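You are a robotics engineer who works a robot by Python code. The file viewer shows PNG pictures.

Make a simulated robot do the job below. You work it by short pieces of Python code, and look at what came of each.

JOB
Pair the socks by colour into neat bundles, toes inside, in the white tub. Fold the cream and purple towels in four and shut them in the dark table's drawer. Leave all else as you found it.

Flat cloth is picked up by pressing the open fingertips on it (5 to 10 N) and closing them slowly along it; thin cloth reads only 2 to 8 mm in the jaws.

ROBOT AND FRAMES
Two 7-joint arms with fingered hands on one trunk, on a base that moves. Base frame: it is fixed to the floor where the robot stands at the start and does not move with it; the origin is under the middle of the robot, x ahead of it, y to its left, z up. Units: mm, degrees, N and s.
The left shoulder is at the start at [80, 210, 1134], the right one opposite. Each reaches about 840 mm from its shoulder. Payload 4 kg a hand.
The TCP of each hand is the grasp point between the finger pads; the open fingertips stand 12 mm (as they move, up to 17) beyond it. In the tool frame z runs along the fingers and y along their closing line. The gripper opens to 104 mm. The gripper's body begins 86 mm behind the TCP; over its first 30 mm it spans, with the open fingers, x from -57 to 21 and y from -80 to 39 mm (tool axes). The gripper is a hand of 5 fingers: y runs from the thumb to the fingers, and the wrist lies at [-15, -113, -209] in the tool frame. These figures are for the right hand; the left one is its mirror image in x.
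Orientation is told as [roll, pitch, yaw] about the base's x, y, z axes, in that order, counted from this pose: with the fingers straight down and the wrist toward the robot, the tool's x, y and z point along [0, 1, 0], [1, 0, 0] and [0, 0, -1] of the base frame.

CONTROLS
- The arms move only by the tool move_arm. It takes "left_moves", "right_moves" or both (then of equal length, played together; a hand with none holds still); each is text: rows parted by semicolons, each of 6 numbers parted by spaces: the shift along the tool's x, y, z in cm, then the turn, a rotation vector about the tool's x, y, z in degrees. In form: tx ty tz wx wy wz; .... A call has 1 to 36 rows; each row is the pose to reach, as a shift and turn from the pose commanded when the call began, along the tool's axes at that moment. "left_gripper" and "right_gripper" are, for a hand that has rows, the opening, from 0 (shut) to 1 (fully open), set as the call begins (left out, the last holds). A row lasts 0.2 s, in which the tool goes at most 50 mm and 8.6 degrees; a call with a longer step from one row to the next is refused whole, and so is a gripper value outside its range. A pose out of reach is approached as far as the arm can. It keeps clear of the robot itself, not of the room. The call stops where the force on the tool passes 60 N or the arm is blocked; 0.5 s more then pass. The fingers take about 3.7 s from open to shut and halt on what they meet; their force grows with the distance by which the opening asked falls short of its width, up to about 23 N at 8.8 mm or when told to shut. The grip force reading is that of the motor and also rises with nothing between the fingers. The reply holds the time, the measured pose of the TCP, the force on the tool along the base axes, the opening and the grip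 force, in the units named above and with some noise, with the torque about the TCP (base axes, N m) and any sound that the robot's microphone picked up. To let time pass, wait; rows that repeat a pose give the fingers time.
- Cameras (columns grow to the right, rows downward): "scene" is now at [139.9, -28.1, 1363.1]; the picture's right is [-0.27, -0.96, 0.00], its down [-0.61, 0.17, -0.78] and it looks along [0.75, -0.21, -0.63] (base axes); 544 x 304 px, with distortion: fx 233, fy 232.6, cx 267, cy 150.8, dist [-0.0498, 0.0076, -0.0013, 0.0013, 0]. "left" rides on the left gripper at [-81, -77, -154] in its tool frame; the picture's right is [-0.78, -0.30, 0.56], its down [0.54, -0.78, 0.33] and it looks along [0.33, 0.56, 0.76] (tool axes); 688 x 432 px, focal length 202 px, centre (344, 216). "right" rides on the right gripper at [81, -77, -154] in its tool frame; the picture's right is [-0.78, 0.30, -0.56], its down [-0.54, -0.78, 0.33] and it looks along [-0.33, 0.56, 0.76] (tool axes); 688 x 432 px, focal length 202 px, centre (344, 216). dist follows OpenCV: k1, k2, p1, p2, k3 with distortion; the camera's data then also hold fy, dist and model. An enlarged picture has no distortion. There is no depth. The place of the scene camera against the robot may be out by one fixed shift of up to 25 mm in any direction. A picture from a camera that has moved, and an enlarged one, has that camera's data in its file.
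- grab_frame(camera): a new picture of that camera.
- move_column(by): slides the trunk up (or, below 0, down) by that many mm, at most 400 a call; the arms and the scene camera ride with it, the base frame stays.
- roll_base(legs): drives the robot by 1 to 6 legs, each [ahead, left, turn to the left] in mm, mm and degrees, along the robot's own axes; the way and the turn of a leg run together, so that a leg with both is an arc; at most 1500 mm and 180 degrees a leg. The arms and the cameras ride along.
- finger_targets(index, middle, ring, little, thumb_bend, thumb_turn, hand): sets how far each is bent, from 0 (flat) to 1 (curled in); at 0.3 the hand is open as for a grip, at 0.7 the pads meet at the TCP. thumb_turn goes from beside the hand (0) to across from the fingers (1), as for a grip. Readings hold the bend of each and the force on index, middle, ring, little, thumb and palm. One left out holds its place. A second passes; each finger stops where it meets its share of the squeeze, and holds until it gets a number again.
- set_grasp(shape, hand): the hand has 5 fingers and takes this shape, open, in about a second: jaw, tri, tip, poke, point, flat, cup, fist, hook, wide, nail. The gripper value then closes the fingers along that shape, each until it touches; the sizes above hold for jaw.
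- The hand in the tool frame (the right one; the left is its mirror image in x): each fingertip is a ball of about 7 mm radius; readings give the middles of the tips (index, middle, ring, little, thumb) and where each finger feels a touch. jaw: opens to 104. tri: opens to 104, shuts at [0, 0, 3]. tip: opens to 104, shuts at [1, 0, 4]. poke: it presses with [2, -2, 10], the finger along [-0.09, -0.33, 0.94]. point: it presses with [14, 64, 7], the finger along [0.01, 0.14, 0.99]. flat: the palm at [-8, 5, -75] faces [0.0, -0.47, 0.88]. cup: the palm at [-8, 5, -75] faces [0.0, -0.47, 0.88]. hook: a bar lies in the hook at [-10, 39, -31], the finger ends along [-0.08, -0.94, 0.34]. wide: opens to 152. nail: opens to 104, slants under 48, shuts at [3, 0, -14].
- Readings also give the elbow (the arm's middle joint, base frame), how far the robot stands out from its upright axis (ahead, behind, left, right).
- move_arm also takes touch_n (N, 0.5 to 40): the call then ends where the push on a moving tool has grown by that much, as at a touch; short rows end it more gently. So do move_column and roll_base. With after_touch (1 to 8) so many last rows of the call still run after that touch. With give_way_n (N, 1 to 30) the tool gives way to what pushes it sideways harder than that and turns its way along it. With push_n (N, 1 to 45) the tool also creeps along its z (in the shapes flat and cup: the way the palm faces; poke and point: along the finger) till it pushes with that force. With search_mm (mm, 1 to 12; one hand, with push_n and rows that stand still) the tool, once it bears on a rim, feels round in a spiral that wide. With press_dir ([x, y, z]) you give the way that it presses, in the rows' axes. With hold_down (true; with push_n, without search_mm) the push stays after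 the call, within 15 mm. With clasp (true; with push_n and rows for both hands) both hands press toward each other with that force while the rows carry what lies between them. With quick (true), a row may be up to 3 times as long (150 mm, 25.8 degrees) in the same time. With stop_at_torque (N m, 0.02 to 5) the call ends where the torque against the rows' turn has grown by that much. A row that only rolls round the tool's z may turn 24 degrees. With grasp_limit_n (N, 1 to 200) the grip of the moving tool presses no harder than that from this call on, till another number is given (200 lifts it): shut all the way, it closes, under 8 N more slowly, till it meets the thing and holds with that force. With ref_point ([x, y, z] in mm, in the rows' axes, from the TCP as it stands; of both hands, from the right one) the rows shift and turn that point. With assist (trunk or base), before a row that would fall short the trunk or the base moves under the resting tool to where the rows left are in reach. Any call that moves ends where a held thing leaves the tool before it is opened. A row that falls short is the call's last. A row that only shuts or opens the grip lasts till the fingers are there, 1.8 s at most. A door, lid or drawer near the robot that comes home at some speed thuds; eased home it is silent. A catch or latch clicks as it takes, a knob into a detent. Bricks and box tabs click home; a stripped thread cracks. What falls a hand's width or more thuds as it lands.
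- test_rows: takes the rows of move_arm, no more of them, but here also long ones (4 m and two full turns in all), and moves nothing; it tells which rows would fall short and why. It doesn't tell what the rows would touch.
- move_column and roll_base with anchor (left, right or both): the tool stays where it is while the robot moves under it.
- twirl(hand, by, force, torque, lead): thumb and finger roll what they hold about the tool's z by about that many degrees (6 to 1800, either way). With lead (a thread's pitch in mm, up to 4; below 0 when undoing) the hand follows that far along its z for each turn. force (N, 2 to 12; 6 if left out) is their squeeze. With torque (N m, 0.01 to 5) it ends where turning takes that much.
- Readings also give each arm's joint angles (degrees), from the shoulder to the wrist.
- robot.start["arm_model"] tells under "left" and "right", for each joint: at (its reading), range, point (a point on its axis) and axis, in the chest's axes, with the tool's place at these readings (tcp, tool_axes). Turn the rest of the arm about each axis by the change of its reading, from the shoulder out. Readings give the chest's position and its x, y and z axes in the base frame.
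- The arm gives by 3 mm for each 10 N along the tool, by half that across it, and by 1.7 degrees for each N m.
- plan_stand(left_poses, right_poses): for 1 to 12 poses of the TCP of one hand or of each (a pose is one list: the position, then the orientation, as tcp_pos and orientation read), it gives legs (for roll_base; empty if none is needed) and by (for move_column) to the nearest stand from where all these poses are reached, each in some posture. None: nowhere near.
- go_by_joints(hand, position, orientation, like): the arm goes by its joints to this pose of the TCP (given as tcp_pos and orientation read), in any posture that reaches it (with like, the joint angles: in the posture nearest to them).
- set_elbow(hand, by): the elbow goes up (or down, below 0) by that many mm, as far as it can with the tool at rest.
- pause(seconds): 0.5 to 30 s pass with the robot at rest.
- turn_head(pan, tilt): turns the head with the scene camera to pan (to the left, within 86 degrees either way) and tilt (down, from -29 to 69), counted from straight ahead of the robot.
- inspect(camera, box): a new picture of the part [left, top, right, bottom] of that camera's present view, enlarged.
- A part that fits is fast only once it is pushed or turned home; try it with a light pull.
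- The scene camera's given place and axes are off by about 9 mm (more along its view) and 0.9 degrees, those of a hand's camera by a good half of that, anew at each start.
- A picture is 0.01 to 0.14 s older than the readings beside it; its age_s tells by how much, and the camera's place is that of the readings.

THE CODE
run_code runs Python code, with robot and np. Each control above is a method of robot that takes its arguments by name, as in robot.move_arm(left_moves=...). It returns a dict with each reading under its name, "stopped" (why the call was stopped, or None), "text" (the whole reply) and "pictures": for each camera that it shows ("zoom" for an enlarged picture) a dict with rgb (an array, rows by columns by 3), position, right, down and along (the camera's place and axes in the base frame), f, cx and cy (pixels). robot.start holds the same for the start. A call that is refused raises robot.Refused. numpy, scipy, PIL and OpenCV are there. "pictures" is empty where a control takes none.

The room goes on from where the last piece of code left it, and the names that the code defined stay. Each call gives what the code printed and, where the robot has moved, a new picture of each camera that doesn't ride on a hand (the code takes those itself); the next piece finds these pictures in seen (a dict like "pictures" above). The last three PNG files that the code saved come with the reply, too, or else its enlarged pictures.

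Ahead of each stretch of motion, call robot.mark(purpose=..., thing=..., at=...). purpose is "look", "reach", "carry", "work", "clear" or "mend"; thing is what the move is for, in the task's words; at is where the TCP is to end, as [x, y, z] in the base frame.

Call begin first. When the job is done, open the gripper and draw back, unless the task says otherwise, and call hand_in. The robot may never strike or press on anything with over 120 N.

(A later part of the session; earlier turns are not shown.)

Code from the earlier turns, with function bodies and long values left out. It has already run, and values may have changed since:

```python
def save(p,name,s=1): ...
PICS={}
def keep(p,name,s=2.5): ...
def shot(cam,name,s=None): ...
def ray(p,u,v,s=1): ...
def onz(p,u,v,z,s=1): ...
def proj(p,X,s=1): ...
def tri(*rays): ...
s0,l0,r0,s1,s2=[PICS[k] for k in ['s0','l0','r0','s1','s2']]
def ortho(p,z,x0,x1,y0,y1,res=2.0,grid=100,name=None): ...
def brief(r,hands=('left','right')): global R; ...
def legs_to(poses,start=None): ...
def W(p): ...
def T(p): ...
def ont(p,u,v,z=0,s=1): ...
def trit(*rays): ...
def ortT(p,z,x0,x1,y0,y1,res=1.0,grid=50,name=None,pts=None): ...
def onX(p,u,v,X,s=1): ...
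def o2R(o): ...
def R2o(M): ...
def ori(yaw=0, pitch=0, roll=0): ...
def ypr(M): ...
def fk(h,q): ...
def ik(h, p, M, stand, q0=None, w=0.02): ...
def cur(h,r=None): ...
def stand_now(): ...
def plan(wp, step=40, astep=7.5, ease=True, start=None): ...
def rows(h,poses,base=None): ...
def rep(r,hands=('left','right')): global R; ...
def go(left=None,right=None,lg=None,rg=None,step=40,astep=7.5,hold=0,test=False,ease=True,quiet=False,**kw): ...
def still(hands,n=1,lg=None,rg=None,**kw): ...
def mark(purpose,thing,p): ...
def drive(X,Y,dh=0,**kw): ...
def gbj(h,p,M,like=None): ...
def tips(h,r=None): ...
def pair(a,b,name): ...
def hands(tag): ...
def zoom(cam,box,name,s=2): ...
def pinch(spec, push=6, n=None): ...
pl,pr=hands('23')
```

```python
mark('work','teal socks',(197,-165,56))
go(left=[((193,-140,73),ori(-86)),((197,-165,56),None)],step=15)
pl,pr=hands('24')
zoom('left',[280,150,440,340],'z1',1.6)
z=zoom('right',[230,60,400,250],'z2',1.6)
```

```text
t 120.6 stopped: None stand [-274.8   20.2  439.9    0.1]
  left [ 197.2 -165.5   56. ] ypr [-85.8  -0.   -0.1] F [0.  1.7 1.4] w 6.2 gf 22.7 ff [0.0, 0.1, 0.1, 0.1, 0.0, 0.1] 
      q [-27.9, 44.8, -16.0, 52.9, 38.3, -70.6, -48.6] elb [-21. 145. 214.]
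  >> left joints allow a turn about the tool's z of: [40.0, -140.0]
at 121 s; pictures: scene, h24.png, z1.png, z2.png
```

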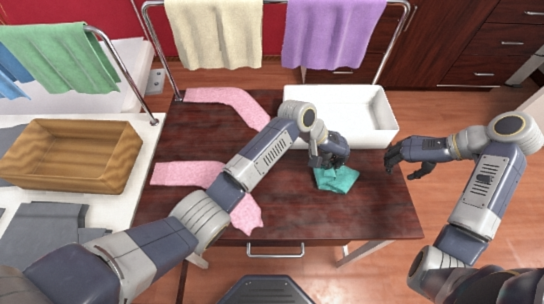

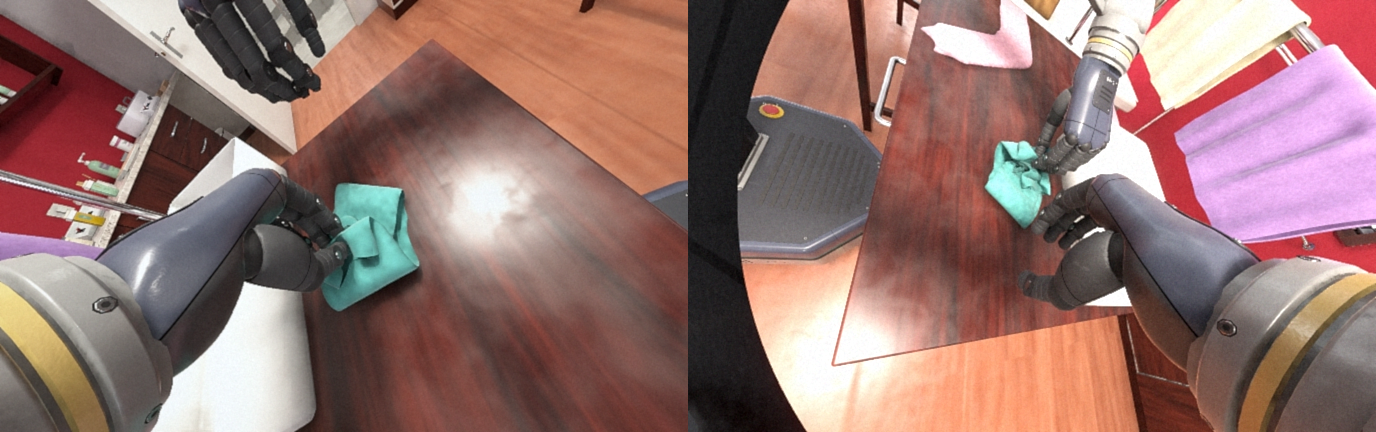

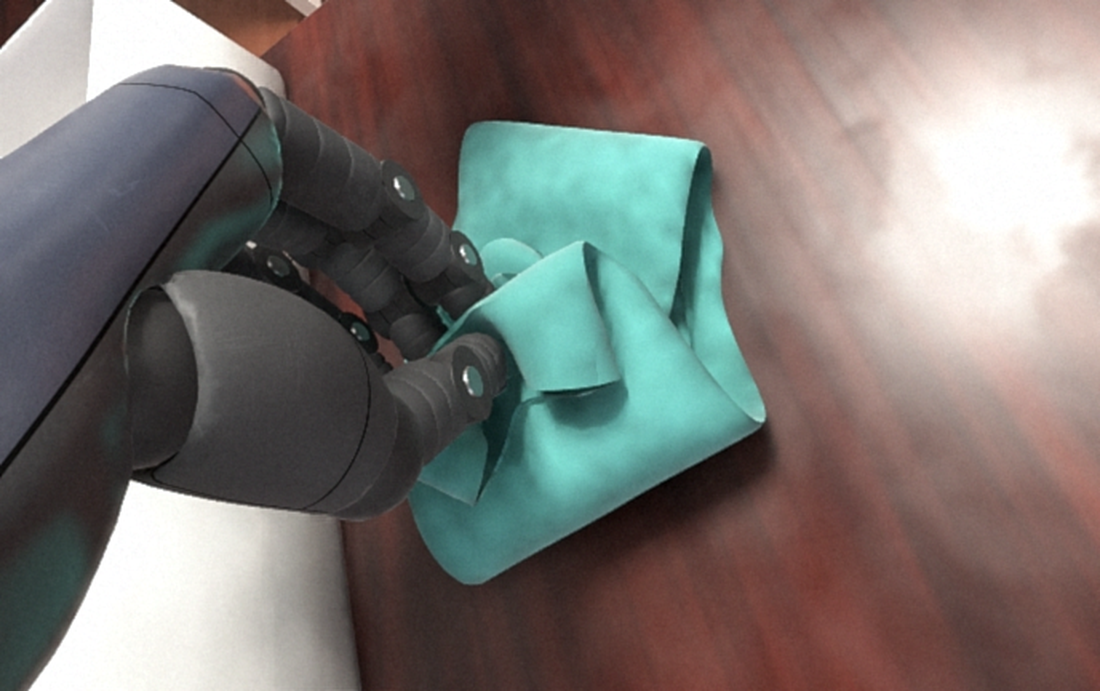

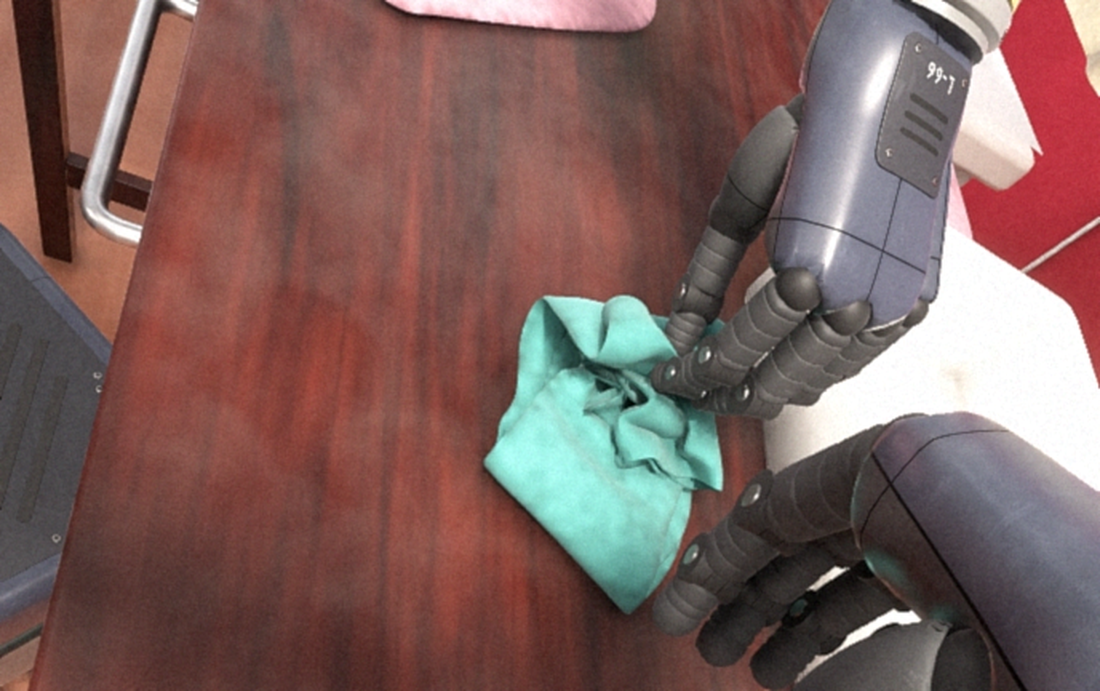

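```python
mark('work','teal socks',(196,-180,48))
go(left=[((196,-180,48),ori(-86))],step=10)
mark('clear','teal socks',(200,-30,130))
go(left=[((196,-184,46),ori(-86)),((196,-210,44),None),((197,-232,52),None)],lg=0.3,step=8)
go(left=[((195,-215,95),ori(-84)),((200,-100,130),ori(-65)),((230,60,130),ori(-40))],step=40,lg=0.5)
pl,pr=hands('25')
z=zoom('right',[250,90,400,250],'z1',1.6)
z=zoom('scene',[285,140,385,215],'z2',2)
ortT(z,15,80,320,-360,-20,0.4,50,'o1.png');
```

```text
t 121.6 stopped: None stand [-274.7   20.   439.9    0.1]
  left [ 196.3 -180.    48. ] ypr [-86.3  -0.   -0.2] F [-0.7  0.4  0.3] w 6.2 gf 22.8 ff [0.0, 0.0, 0.0, 0.0, 0.0, 0.0] 
      q [-29.8, 46.3, -16.0, 48.7, 38.8, -68.0, -49.2] elb [-18. 137. 219.]
  >> left joints allow a turn about the tool's z of: [30.0, -130.0]
t 124.2 stopped: None stand [-274.7   19.8  439.9    0.1]
  left [ 197.  -232.    51.7] ypr [-85.8  -0.    0.3] F [0.1 1.1 0.9] w 31.6 gf 0.1 ff [0.0, 0.0, 0.0, 0.0, 0.0, 0.1] 
      q [-36.3, 54.0, -15.9, 36.1, 38.9, -61.5, -47.5] elb [ -8. 101. 248.]
  >> left joints allow a turn about the tool's z of: [20.0, -110.0]
t 127.2 stopped: None stand [-274.9   20.9  439.9    0.1]
  left [229.9  60.5 129.9] ypr [-39.9   0.1   0.1] F [-0.7  1.5 -0.7] w 50.7 gf 0.0 ff [0.1, 0.0, 0.0, 0.0, 0.1, 0.1] 
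      q [-7.9, 26.7, -8.1, 95.8, 17.7, -87.2, -19.1] elb [-82. 220. 163.]
  >> left joints allow a turn about the tool's z of: [170.0, -200.0]
at 127 s; pictures: scene, z1.png, z2.png, o1.png
```

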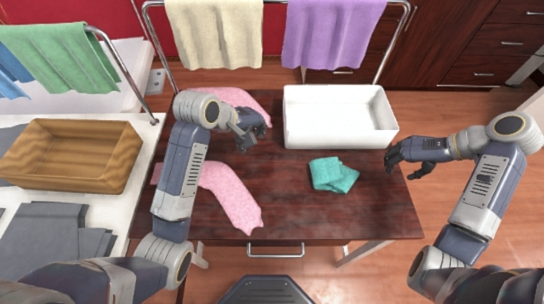

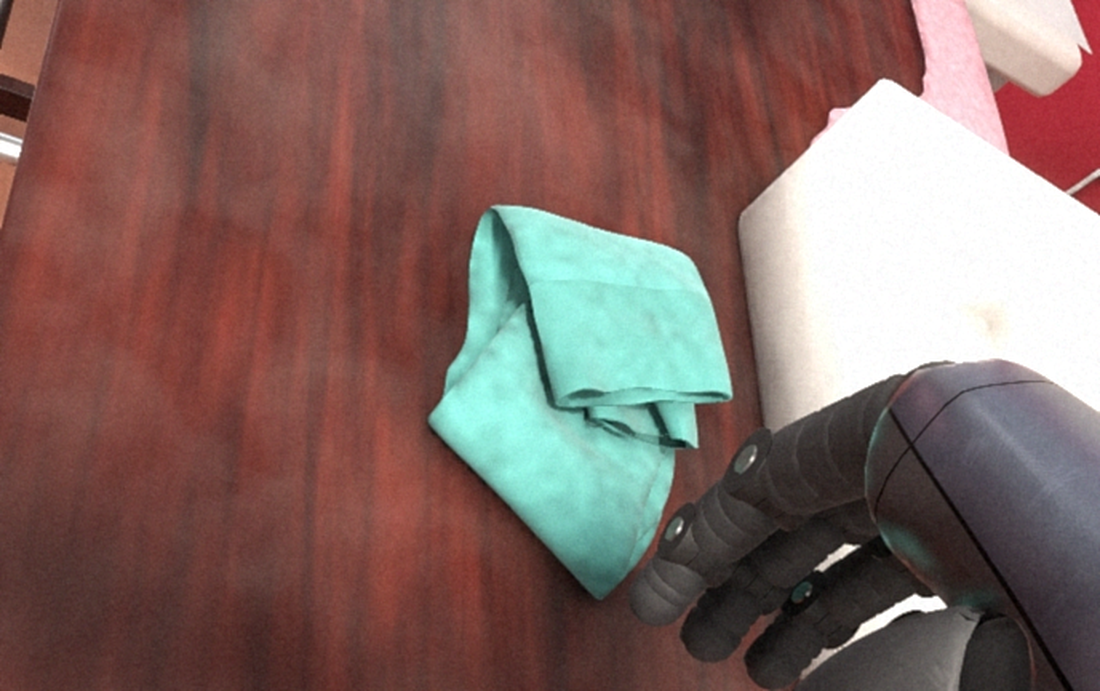

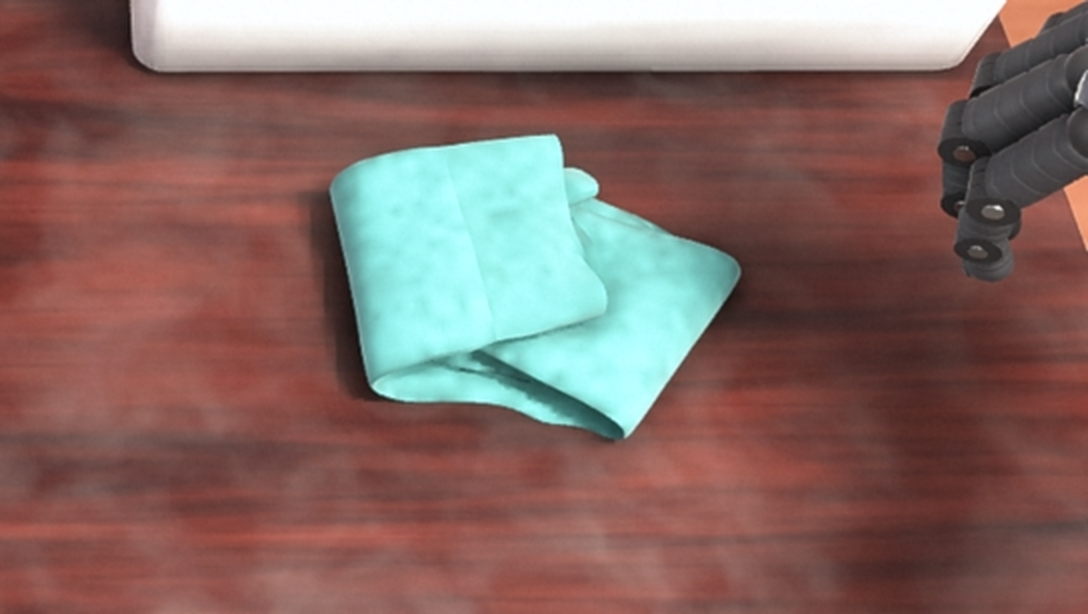

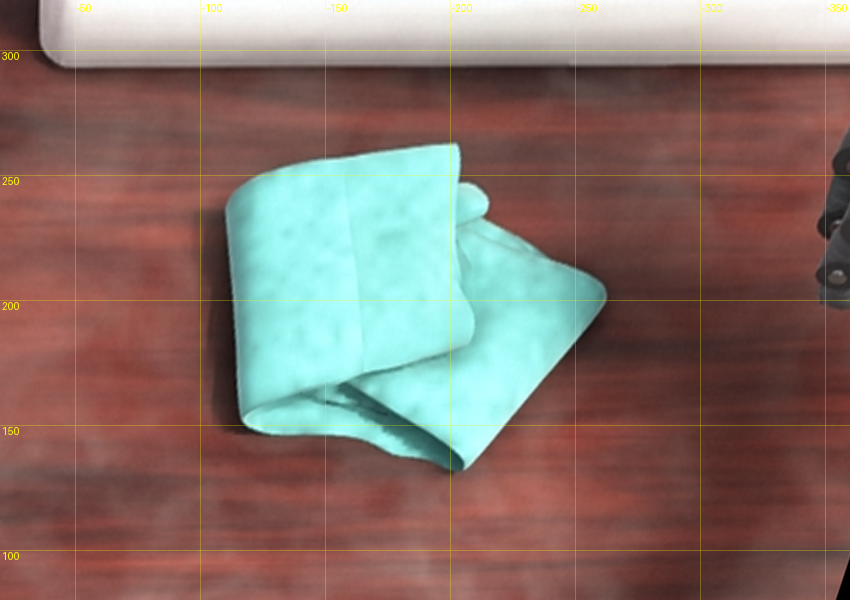

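```python
mark('reach','teal sock bundle',(200,-141,17))
go(right=[((185,-220,115),ori(80)),((200,-143,72),ori(90)),((200,-141,24),None)],rg=0.64,step=28)
still(['right'],n=5,push_n=5)
pl,pr=hands('26')
z=zoom('right',[270,170,420,340],'z1',1.6)
```

```text
t 129.9 stopped: None stand [-275.2   21.6  440.1    0.1]
  right [ 199.6 -141.    25. ] ypr [90.1 -0.3  0.2] F [ 0.  -1.1  5.7] w 65.5 gf 0.0 ff [0.1, 0.0, 0.1, 0.1, 0.0, 0.0] 
      q [34.4, 32.7, -40.5, 71.7, 57.3, -93.4, -82.2] elb [ -81. -283.  180.]
  >> right joints allow a turn about the tool's z of: [180.0, -110.0]
t 131.5 stopped: None stand [-275.3   21.5  440.     0.1]
  right [ 199.5 -141.2   25. ] ypr [90.1 -0.5  0.1] F [-0.2 -1.3  4.9] w 65.5 gf 0.1 ff [0.0, 0.0, 0.0, 0.0, 0.1, 0.0] 
      q [34.3, 32.7, -40.6, 71.9, 57.2, -93.4, -82.1] elb [ -81. -282.  179.]
  >> right joints allow a turn about the tool's z of: [180.0, -110.0]
at 132 s; pictures: scene, h26.png, z1.png
```

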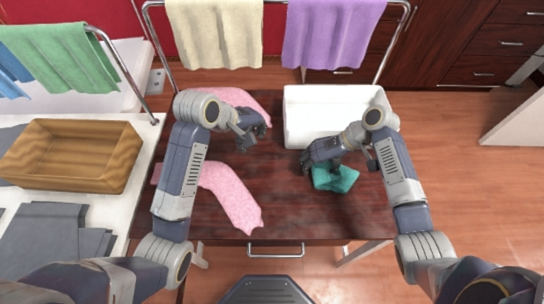

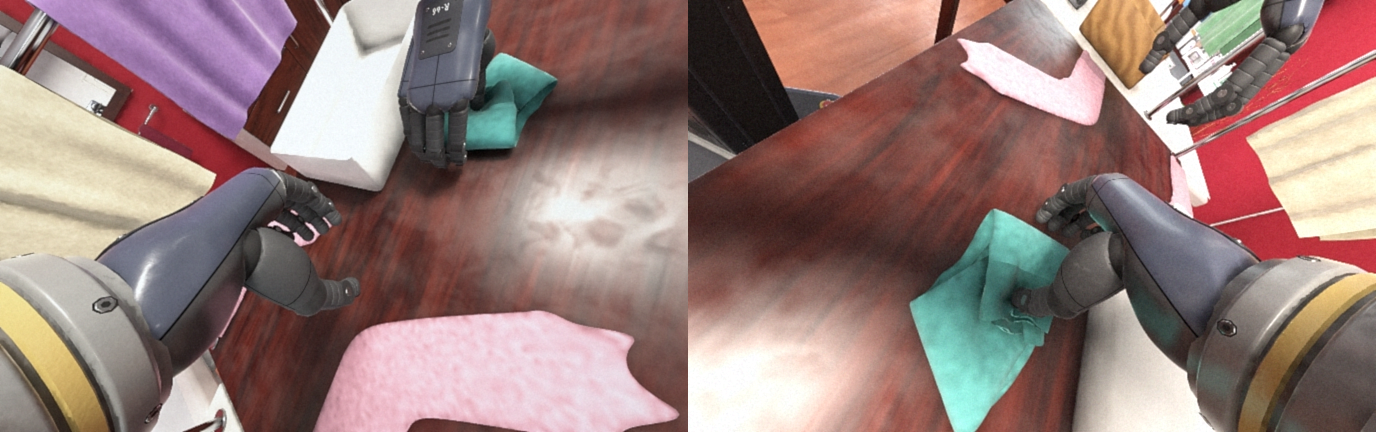

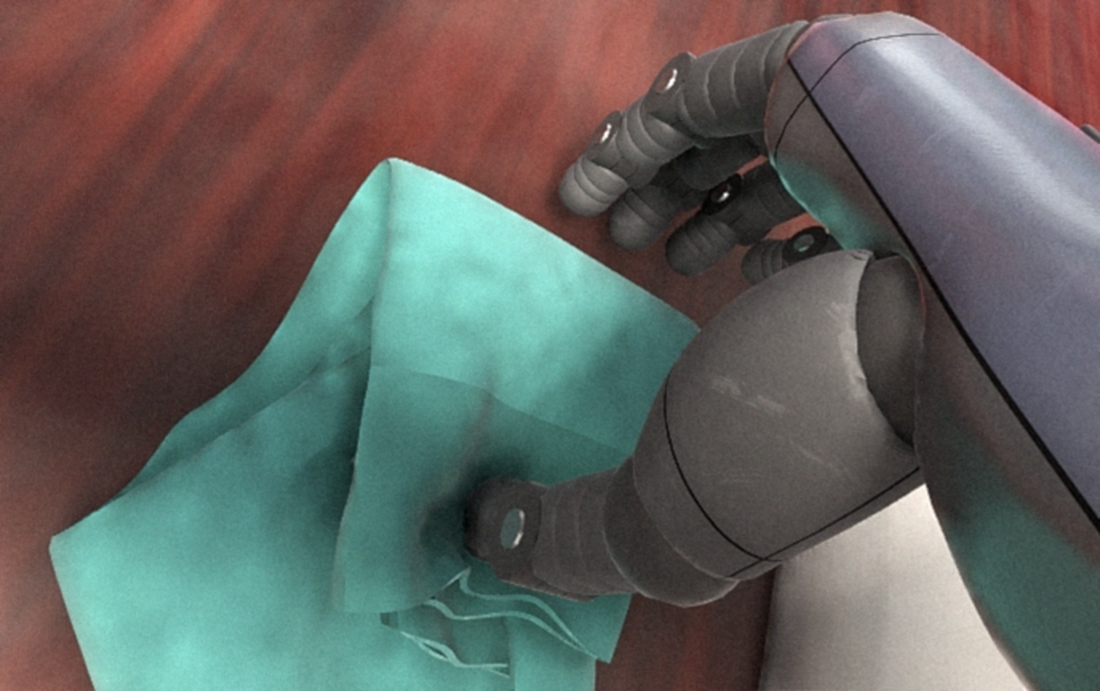

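```python
mark('work','teal sock bundle',(200,-168,24))
p,M=cur('right')
M2=ori(90,-9); th=tips('right')[4]; loc=np.array(R['right_fingertips'][4]); p2=th-M2@loc; print(p2)
go(right=[(p2,M2)],step=20,astep=5)
p,M=cur('right'); N=14
r=robot.move_arm(right_moves=rows('right',[(p+np.array([0,-28,3])*min(1,(i+1)/12),M) for i in range(N)]),right_gripper=0,push_n=4); rep(r,['right'])
pl,pr=hands('27')
z=zoom('right',[270,170,420,340],'z1',1.6)
z=zoom('left',[380,20,580,190],'z2',1.6)
```

```text
[ 199.5 -141.2   18.9]
t 132.4 stopped: None stand [-275.4   21.6  440.     0.1]
  right [ 199.9 -140.1   19.2] ypr [89.9 -8.7  0.1] F [-0.8 -0.7  5.8] w 65.5 gf 0.0 ff [0.2, 1.4, 0.0, 0.0, 0.0, 0.0] 
      q [32.2, 33.2, -43.6, 73.9, 50.3, -92.7, -77.0] elb [ -75. -280.  181.]
  >> right joints allow a turn about the tool's z of: [190.0, -120.0]
t 135.7 stopped: None stand [-275.2   21.4  440.     0.1]
  right [ 200.3 -168.2   24.2] ypr [90.1 -8.7  0. ] F [-0.2  0.1  3.5] w 1.6 gf 23.7 ff [0.0, 0.0, 0.1, 0.0, 0.1, 0.0] 
      q [35.2, 34.0, -42.7, 73.6, 50.8, -95.1, -80.3] elb [ -77. -288.  183.]
  >> right joints allow a turn about the tool's z of: [270.0, -120.0]
at 136 s; pictures: scene, h27.png, z1.png, z2.png
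```

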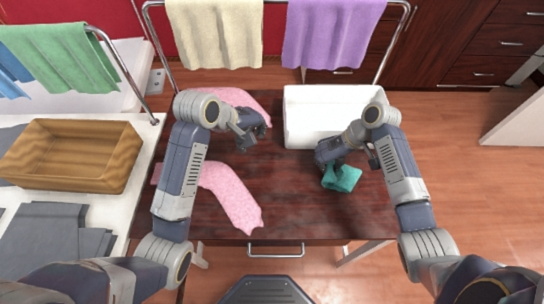

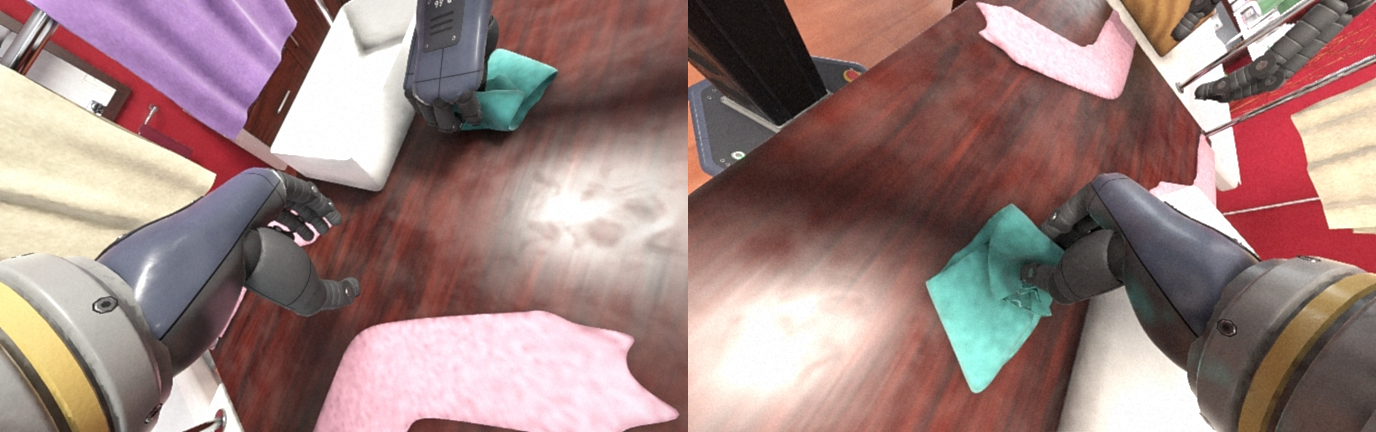

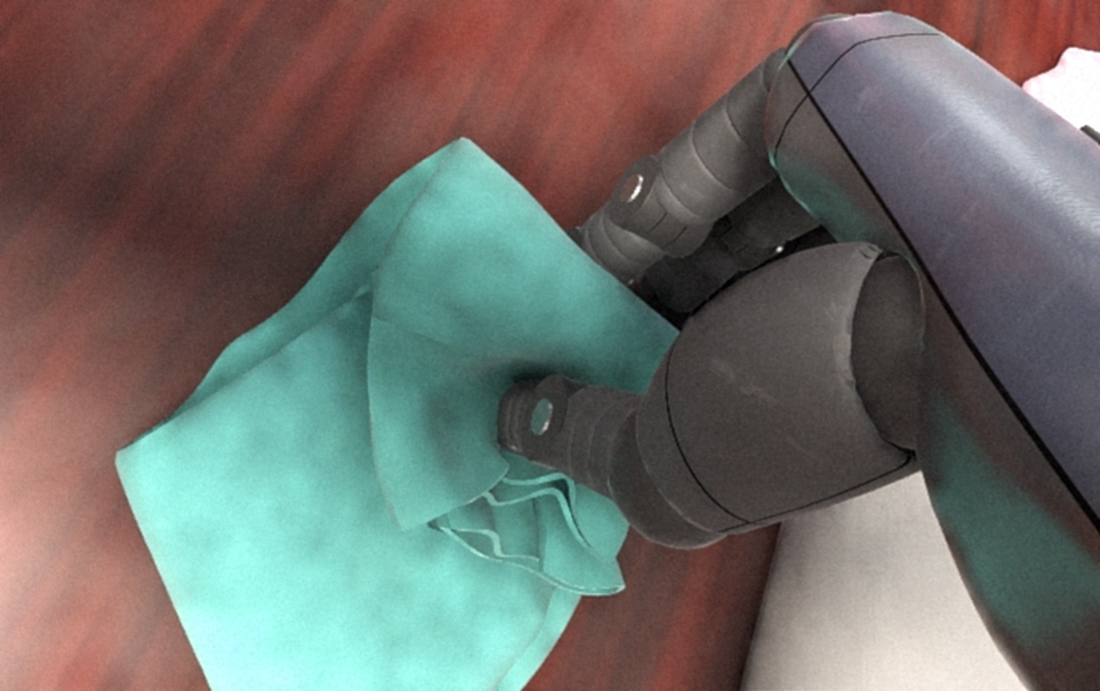

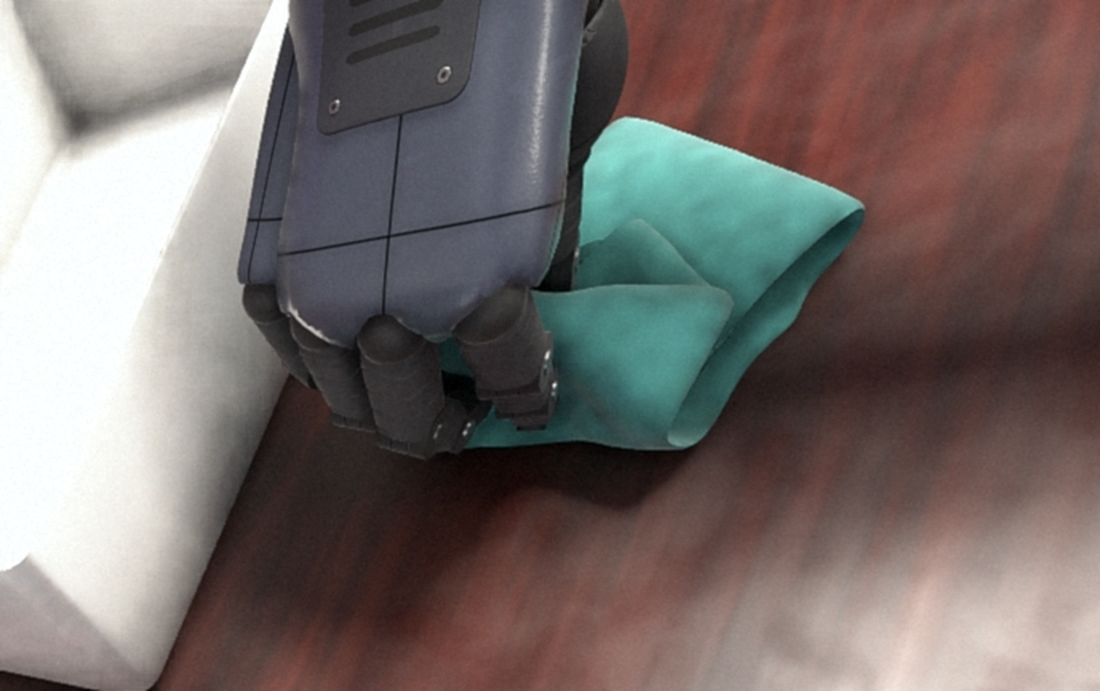

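```python
mark('carry','teal sock bundle',(260,-240,225))
go(right=[((200,-172,70),ori(88,-9)),((215,-200,165),ori(72,-9)),((265,-245,222),ori(58,-9))],step=30)
pl,pr=hands('28')
z=zoom('right',[270,170,440,380],'z1',1.6)
z=zoom('scene',[300,80,440,180],'z2',2)
```

```text
t 138.7 stopped: None stand [-274.3   20.9  439.1    0.1]
  right [ 264.7 -246.1  220.6] ypr [57.6 -9.1 -0.1] F [-0.  -0.3 -0.5] w 0.0 gf 23.3 ff [0.0, 0.1, 0.0, 0.0, 0.0, 0.1] 
      q [36.6, 57.6, -32.4, 76.0, 56.5, -105.8, -45.0] elb [  -6. -342.  264.]
  >> right joints allow a turn about the tool's z of: [100.0, -70.0]
at 140 s; pictures: scene, h28.png, z1.png, z2.png
```

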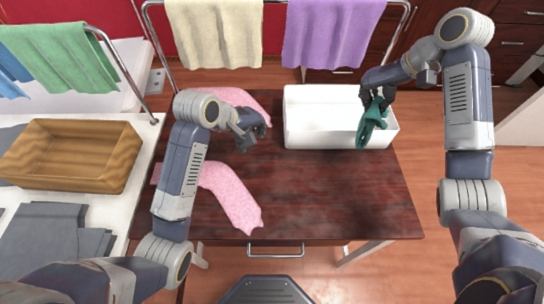

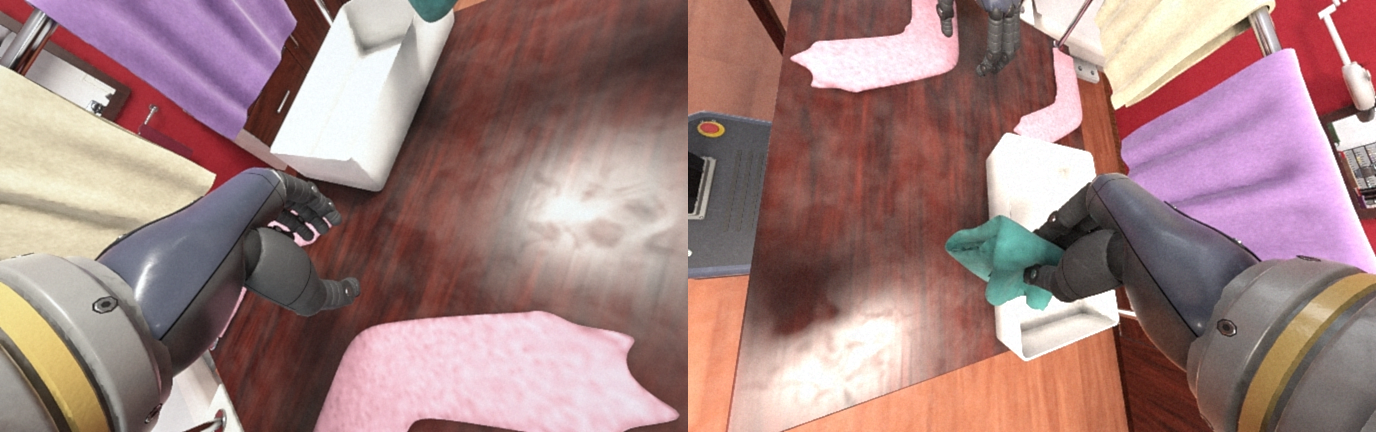

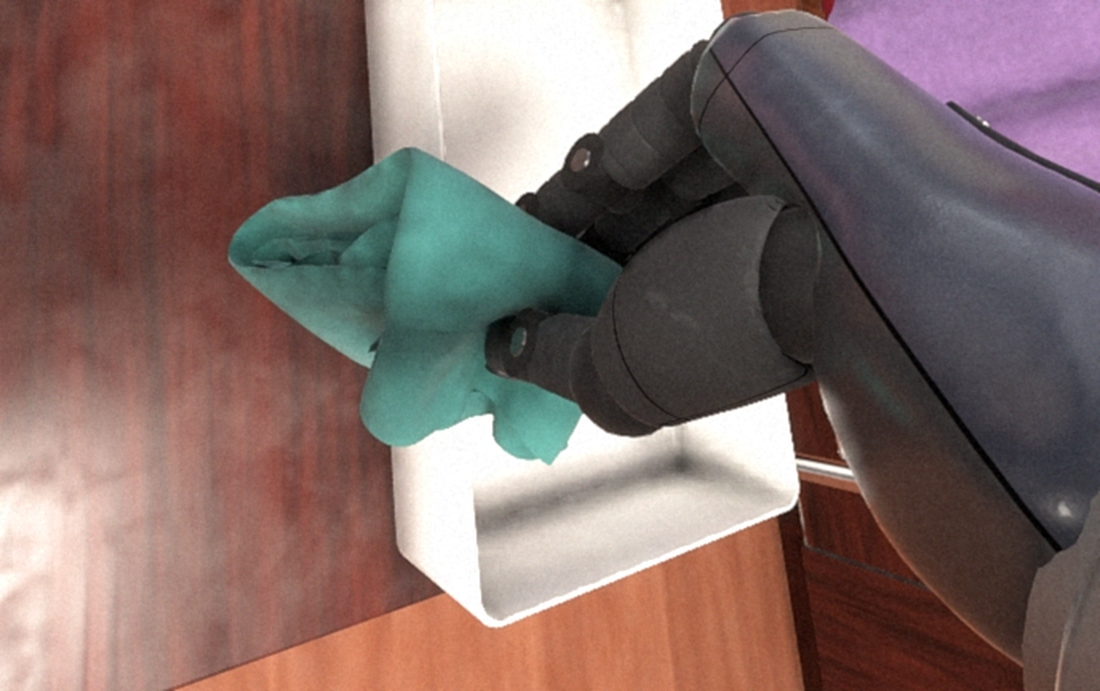

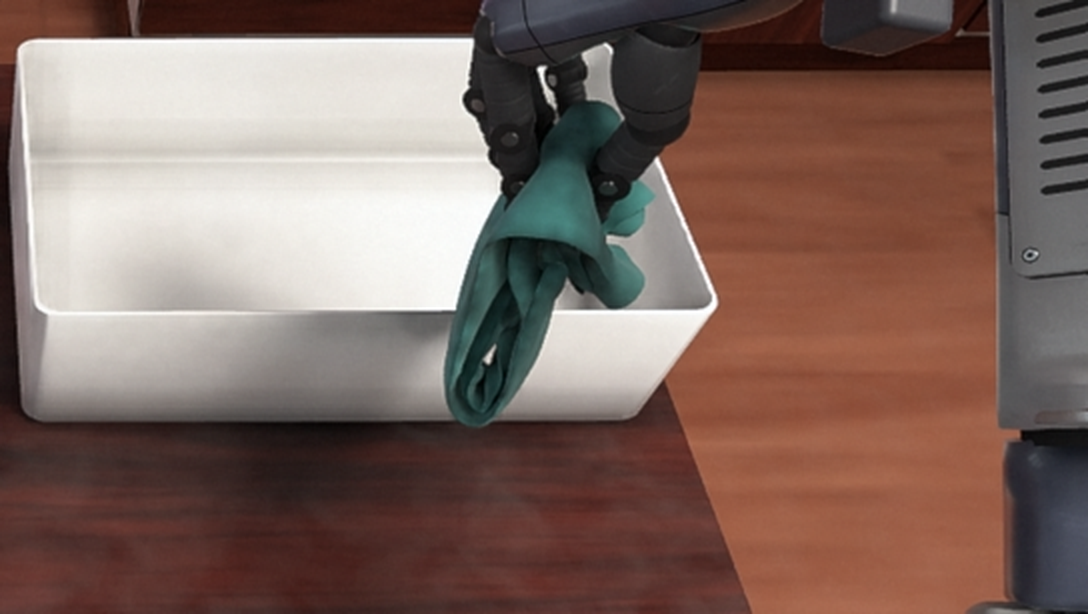

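```python
z=PICS['z2']
print('rim',[ont(z,u,v,115,2).round(0) for u,v in [(45,313),(715,307),(20,42),(605,42)]],'base',[ont(z,u,v,0,2).round(0) for u,v in [(25,420),(635,417)]],'floor back',ont(z,250,155,3,2))
print('tub rim z',trit(ray(z,45,313,2),ray(PICS['z6b'],266,199,2),ray(s0,0,0,2.5))[0] if False else trit(ray(z,45,313,2),ray(PICS['z6b'],266,199,2),ray(PICS['r28'],300,137)))
wp=[((315,-275,243),ori(55,-6)),((368,-305,205),ori(52,0)),((372,-302,112),ori(52,0)),((392,-272,66),ori(52,-3)),((408,-250,36),ori(52,-6))]
go(right=wp,test=True,step=28);
for p,M in wp:
    q,e,pts=ik('right',p,M,stand_now(),R['right_joint angles']); print(q.round(0),round(e,1),pts[3].round(0),pts[5].round(0))
```

```text
rim [array([287., -40., 115.]), array([ 292., -369.,  115.]), array([488., -36., 115.]), array([ 488., -370.,  115.])] base [array([305., -39.,   0.]), array([ 308., -383.,    0.])] floor back [ 513.6 -193.1    3. ]
tub rim z (array([284.5, -44.2, 105.4]), [8.8, 7.3, 15.6])
14 rows: right hand would fall short: row 14 (row 14: joint 4 at its end (1 is at the shoulder); short by 9.0 mm and 1.0 degrees; the last pose is in reach with the trunk moved by -50.0 mm; with assist the robot looks for a place from which the rows are in reach)
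right fingertips at the last pose, as now bent (base frame): [[670.0, 168.0, 831.0], [652.0, 179.0, 829.0], [641.0, 188.0, 833.0], [629.0, 194.0, 847.0], [673.0, 193.0, 833.0]]
[  34.   66.  -30.   61.   58. -101.  -50.] 0.0 [  22. -349.  300.] [ 275. -358.  463.]
[ 32.  69. -27.  42.  60. -89. -61.] 0.0 [  33. -345.  313.] [ 310. -404.  414.]
[ 31.  63. -28.  35.  59. -79. -69.] 0.0 [  24. -331.  284.] [ 314. -401.  321.]
[ 23.  65. -29.  21.  59. -71. -72.] 0.0 [  46. -304.  295.] [ 341. -362.  281.]
[ 15.  70. -29.   5.  59. -63. -76.] 3.1 [  71. -274.  320.] [ 359. -329.  256.]
at 140 s; pictures: scene
```

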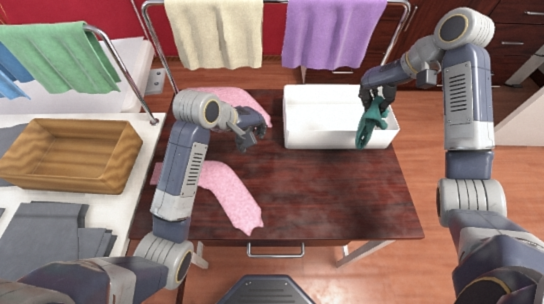

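```python
mark('carry','teal sock bundle',(412,-250,36))
drive(-224,20)
go(right=[((355,-285,222),ori(54,-5)),((376,-304,175),ori(52,0)),((376,-302,110),ori(52,0)),((395,-274,66),ori(52,-3)),((412,-250,38),ori(52,-6))],step=26,touch_n=None) if False else go(right=[((355,-285,222),ori(54,-5)),((376,-304,175),ori(52,0)),((376,-302,110),ori(52,0)),((395,-274,66),ori(52,-3)),((412,-250,38),ori(52,-6))],step=24)
pl,pr=hands('29')
z=zoom('right',[250,150,440,380],'z1',1.6)
```

```text
t 141.7 stopped: None stand [-220.8   19.3  439.1    0.5]
  left [282.9  59.3 129.8] ypr [-40.   -0.    0.1] F [0.9 1.8 0.5] w 50.7 gf 0.0 ff [0.1, 0.1, 0.0, 0.0, 0.0, 0.0] 
      q [-7.9, 26.7, -8.1, 96.1, 17.7, -87.5, -19.1] elb [-29. 218. 162.]
  right [ 317.4 -247.8  220.1] ypr [57.7 -9.1 -0.1] F [ 0.3  0.1 -0.5] w 0.0 gf 23.4 ff [0.0, 0.1, 0.0, 0.0, 0.0, 0.0] 
      q [36.7, 57.5, -32.4, 76.2, 56.5, -105.9, -45.0] elb [  46. -342.  264.]
t 145.1 stopped: None stand [-222.    19.6  439.1    0.5]
  right [ 411.3 -250.    38.8] ypr [52.2 -6.2 -0.1] F [-0.3 -1.1  1.8] w 0.0 gf 22.7 ff [0.0, 0.0, 0.0, 0.1, 0.0, 0.0] 
      q [25.1, 55.3, -30.1, 36.4, 51.8, -73.0, -64.5] elb [  66. -298.  254.]
  >> right joints allow a turn about the tool's z of: [140.0, -20.0]
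at 146 s; pictures: scene, h29.png, z1.png
```

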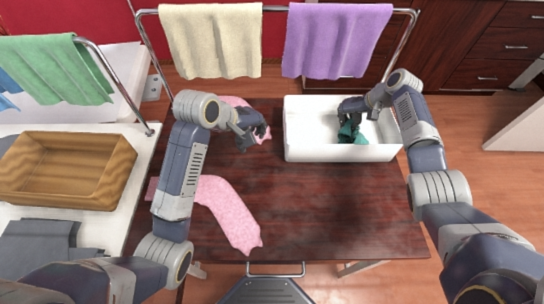

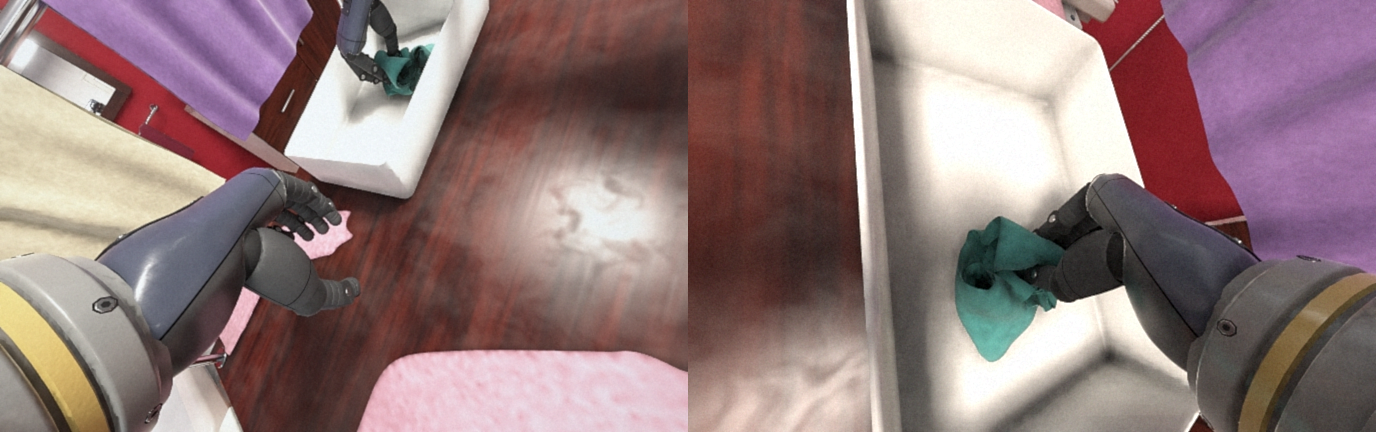

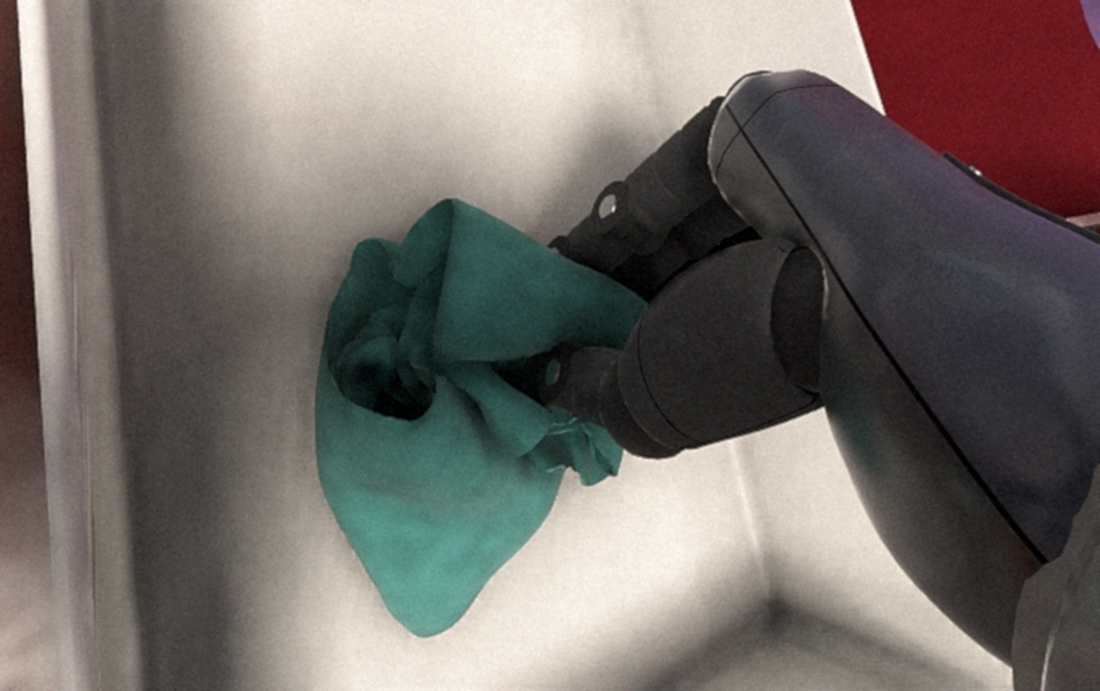

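```python
mark('carry','teal sock bundle',(422,-222,34))
go(right=[((418,-234,40),ori(56,-4)),((422,-222,34),ori(60,-4))],step=12)
pl,pr=hands('30')
z=zoom('right',[250,150,440,380],'z1',1.6)
z=zoom('scene',[300,85,400,160],'z2',2)
```

```text
t 147.6 stopped: None stand [-222.1   19.7  439.1    0.5]
  right [ 422.2 -222.1   35.2] ypr [59.6 -4.1  0.1] F [ 0.4 -1.3  2.8] w 0.0 gf 23.5 ff [0.0, 0.0, 0.1, 0.0, 0.0, 0.0] 
      q [20.5, 58.7, -28.4, 27.9, 55.8, -72.3, -73.7] elb [  83. -284.  268.]
  >> right joints allow a turn about the tool's z of: [150.0, -10.0]
at 148 s; pictures: scene, h30.png, z1.png, z2.png
```

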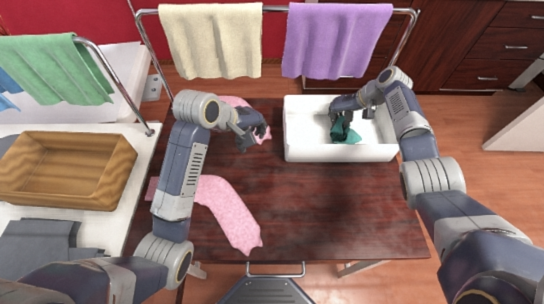

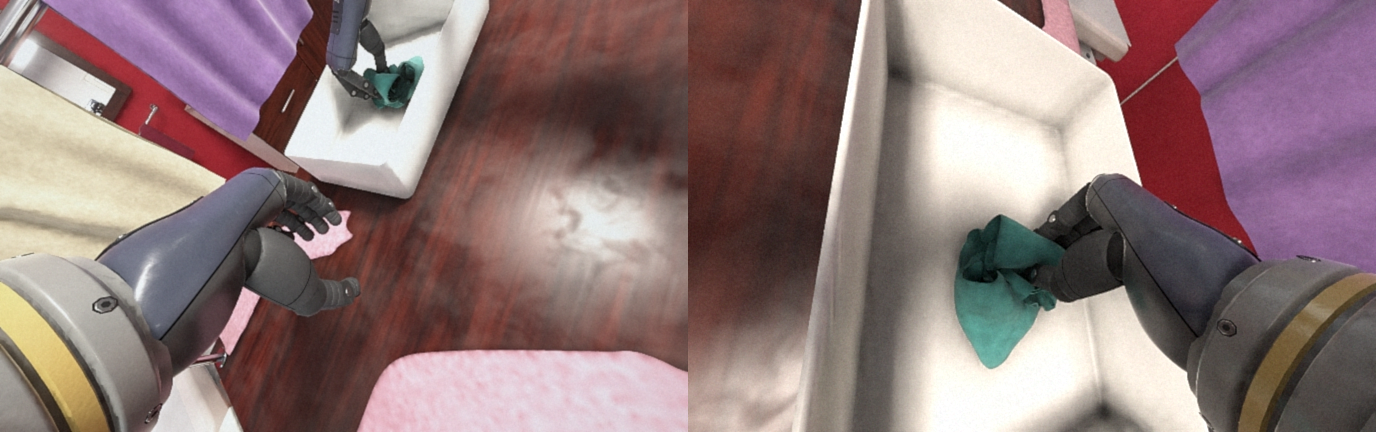

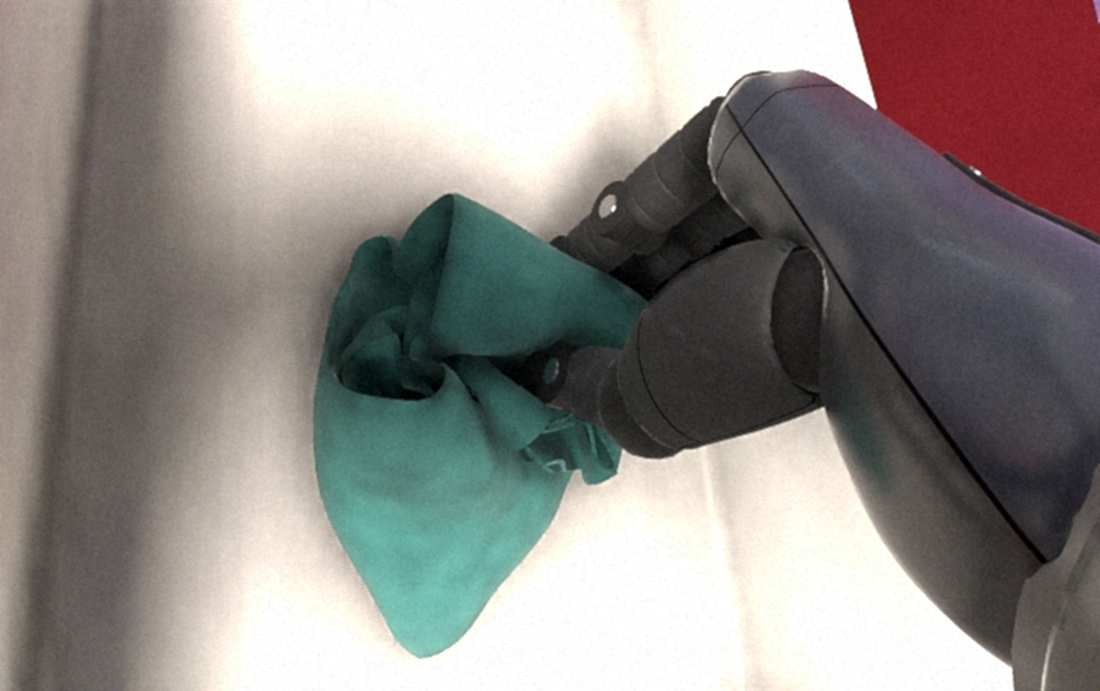

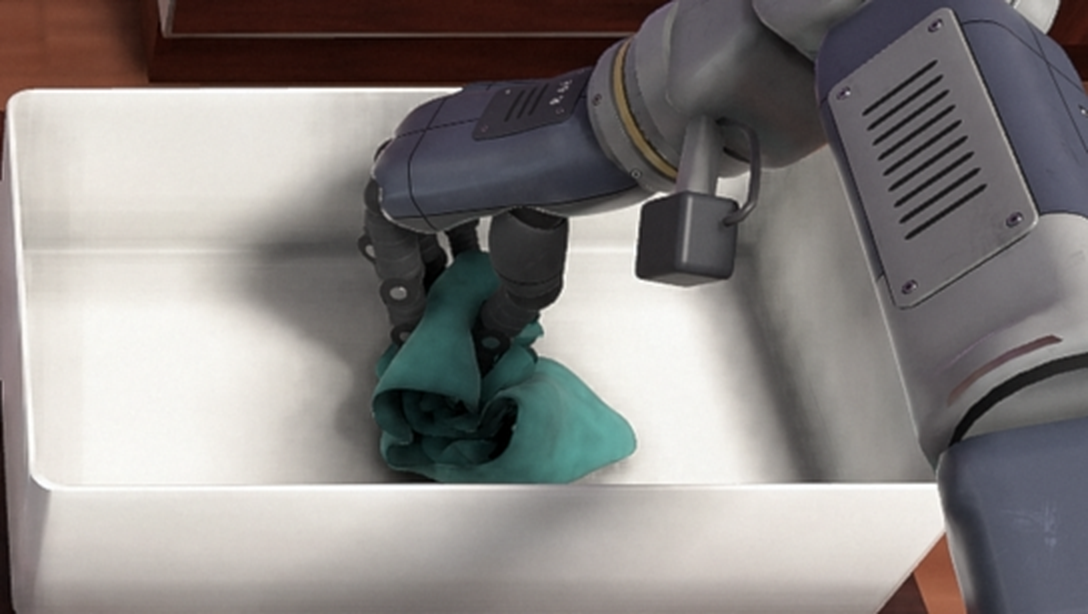

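```python
z=PICS['z2']; print(ont(z,635,440,8,2),ont(z,385,460,10,2))
mark('clear','teal sock bundle',(330,-200,190))
p,M=cur('right'); N=9
r=robot.move_arm(right_moves=rows('right',[(p+np.array([8,17,1])*min(1,(i+1)/8),M) for i in range(N)]),right_gripper=0.5); rep(r,['right'])
go(right=[((428,-204,95),ori(58,0)),((390,-190,170),ori(48)),((290,-130,185),ori(30))],step=30)
pl,pr=hands('31')
z=zoom('right',[300,130,500,330],'z1',1.6)
z=zoom('left',[330,20,450,140],'z3',1.6)
z=zoom('scene',[300,85,400,160],'z2',2)
```

```text
[ 393.4 -305.     8. ] [ 381.  -196.3   10. ]
t 149.9 stopped: None stand [-221.9   19.6  439.1    0.5]
  right [ 430.6 -205.1   34.6] ypr [59.5 -4.   0.1] F [ 0.  -1.1  0.8] w 51.5 gf 0.0 ff [0.0, 0.1, 0.0, 0.1, 0.0, 0.0] 
      q [17.8, 60.0, -28.0, 25.1, 56.0, -70.6, -73.1] elb [  92. -274.  274.]
  >> right joints allow a turn about the tool's z of: [140.0, -10.0]
t 152.6 stopped: None stand [-222.3   19.8  438.8    0.5]
  right [ 288.6 -130.7  185.4] ypr [30.4  0.3  0. ] F [ 1.1 -1.  -0.2] w 51.9 gf 0.1 ff [0.0, 0.0, 0.0, 0.0, 0.1, 0.1] 
      q [29.8, 36.2, -35.9, 103.0, 33.9, -93.5, -8.7] elb [  -8. -280.  187.]
  >> right joints allow a turn about the tool's z of: [70.0, -170.0]
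at 153 s; pictures: scene, z1.png, z3.png, z2.png
```

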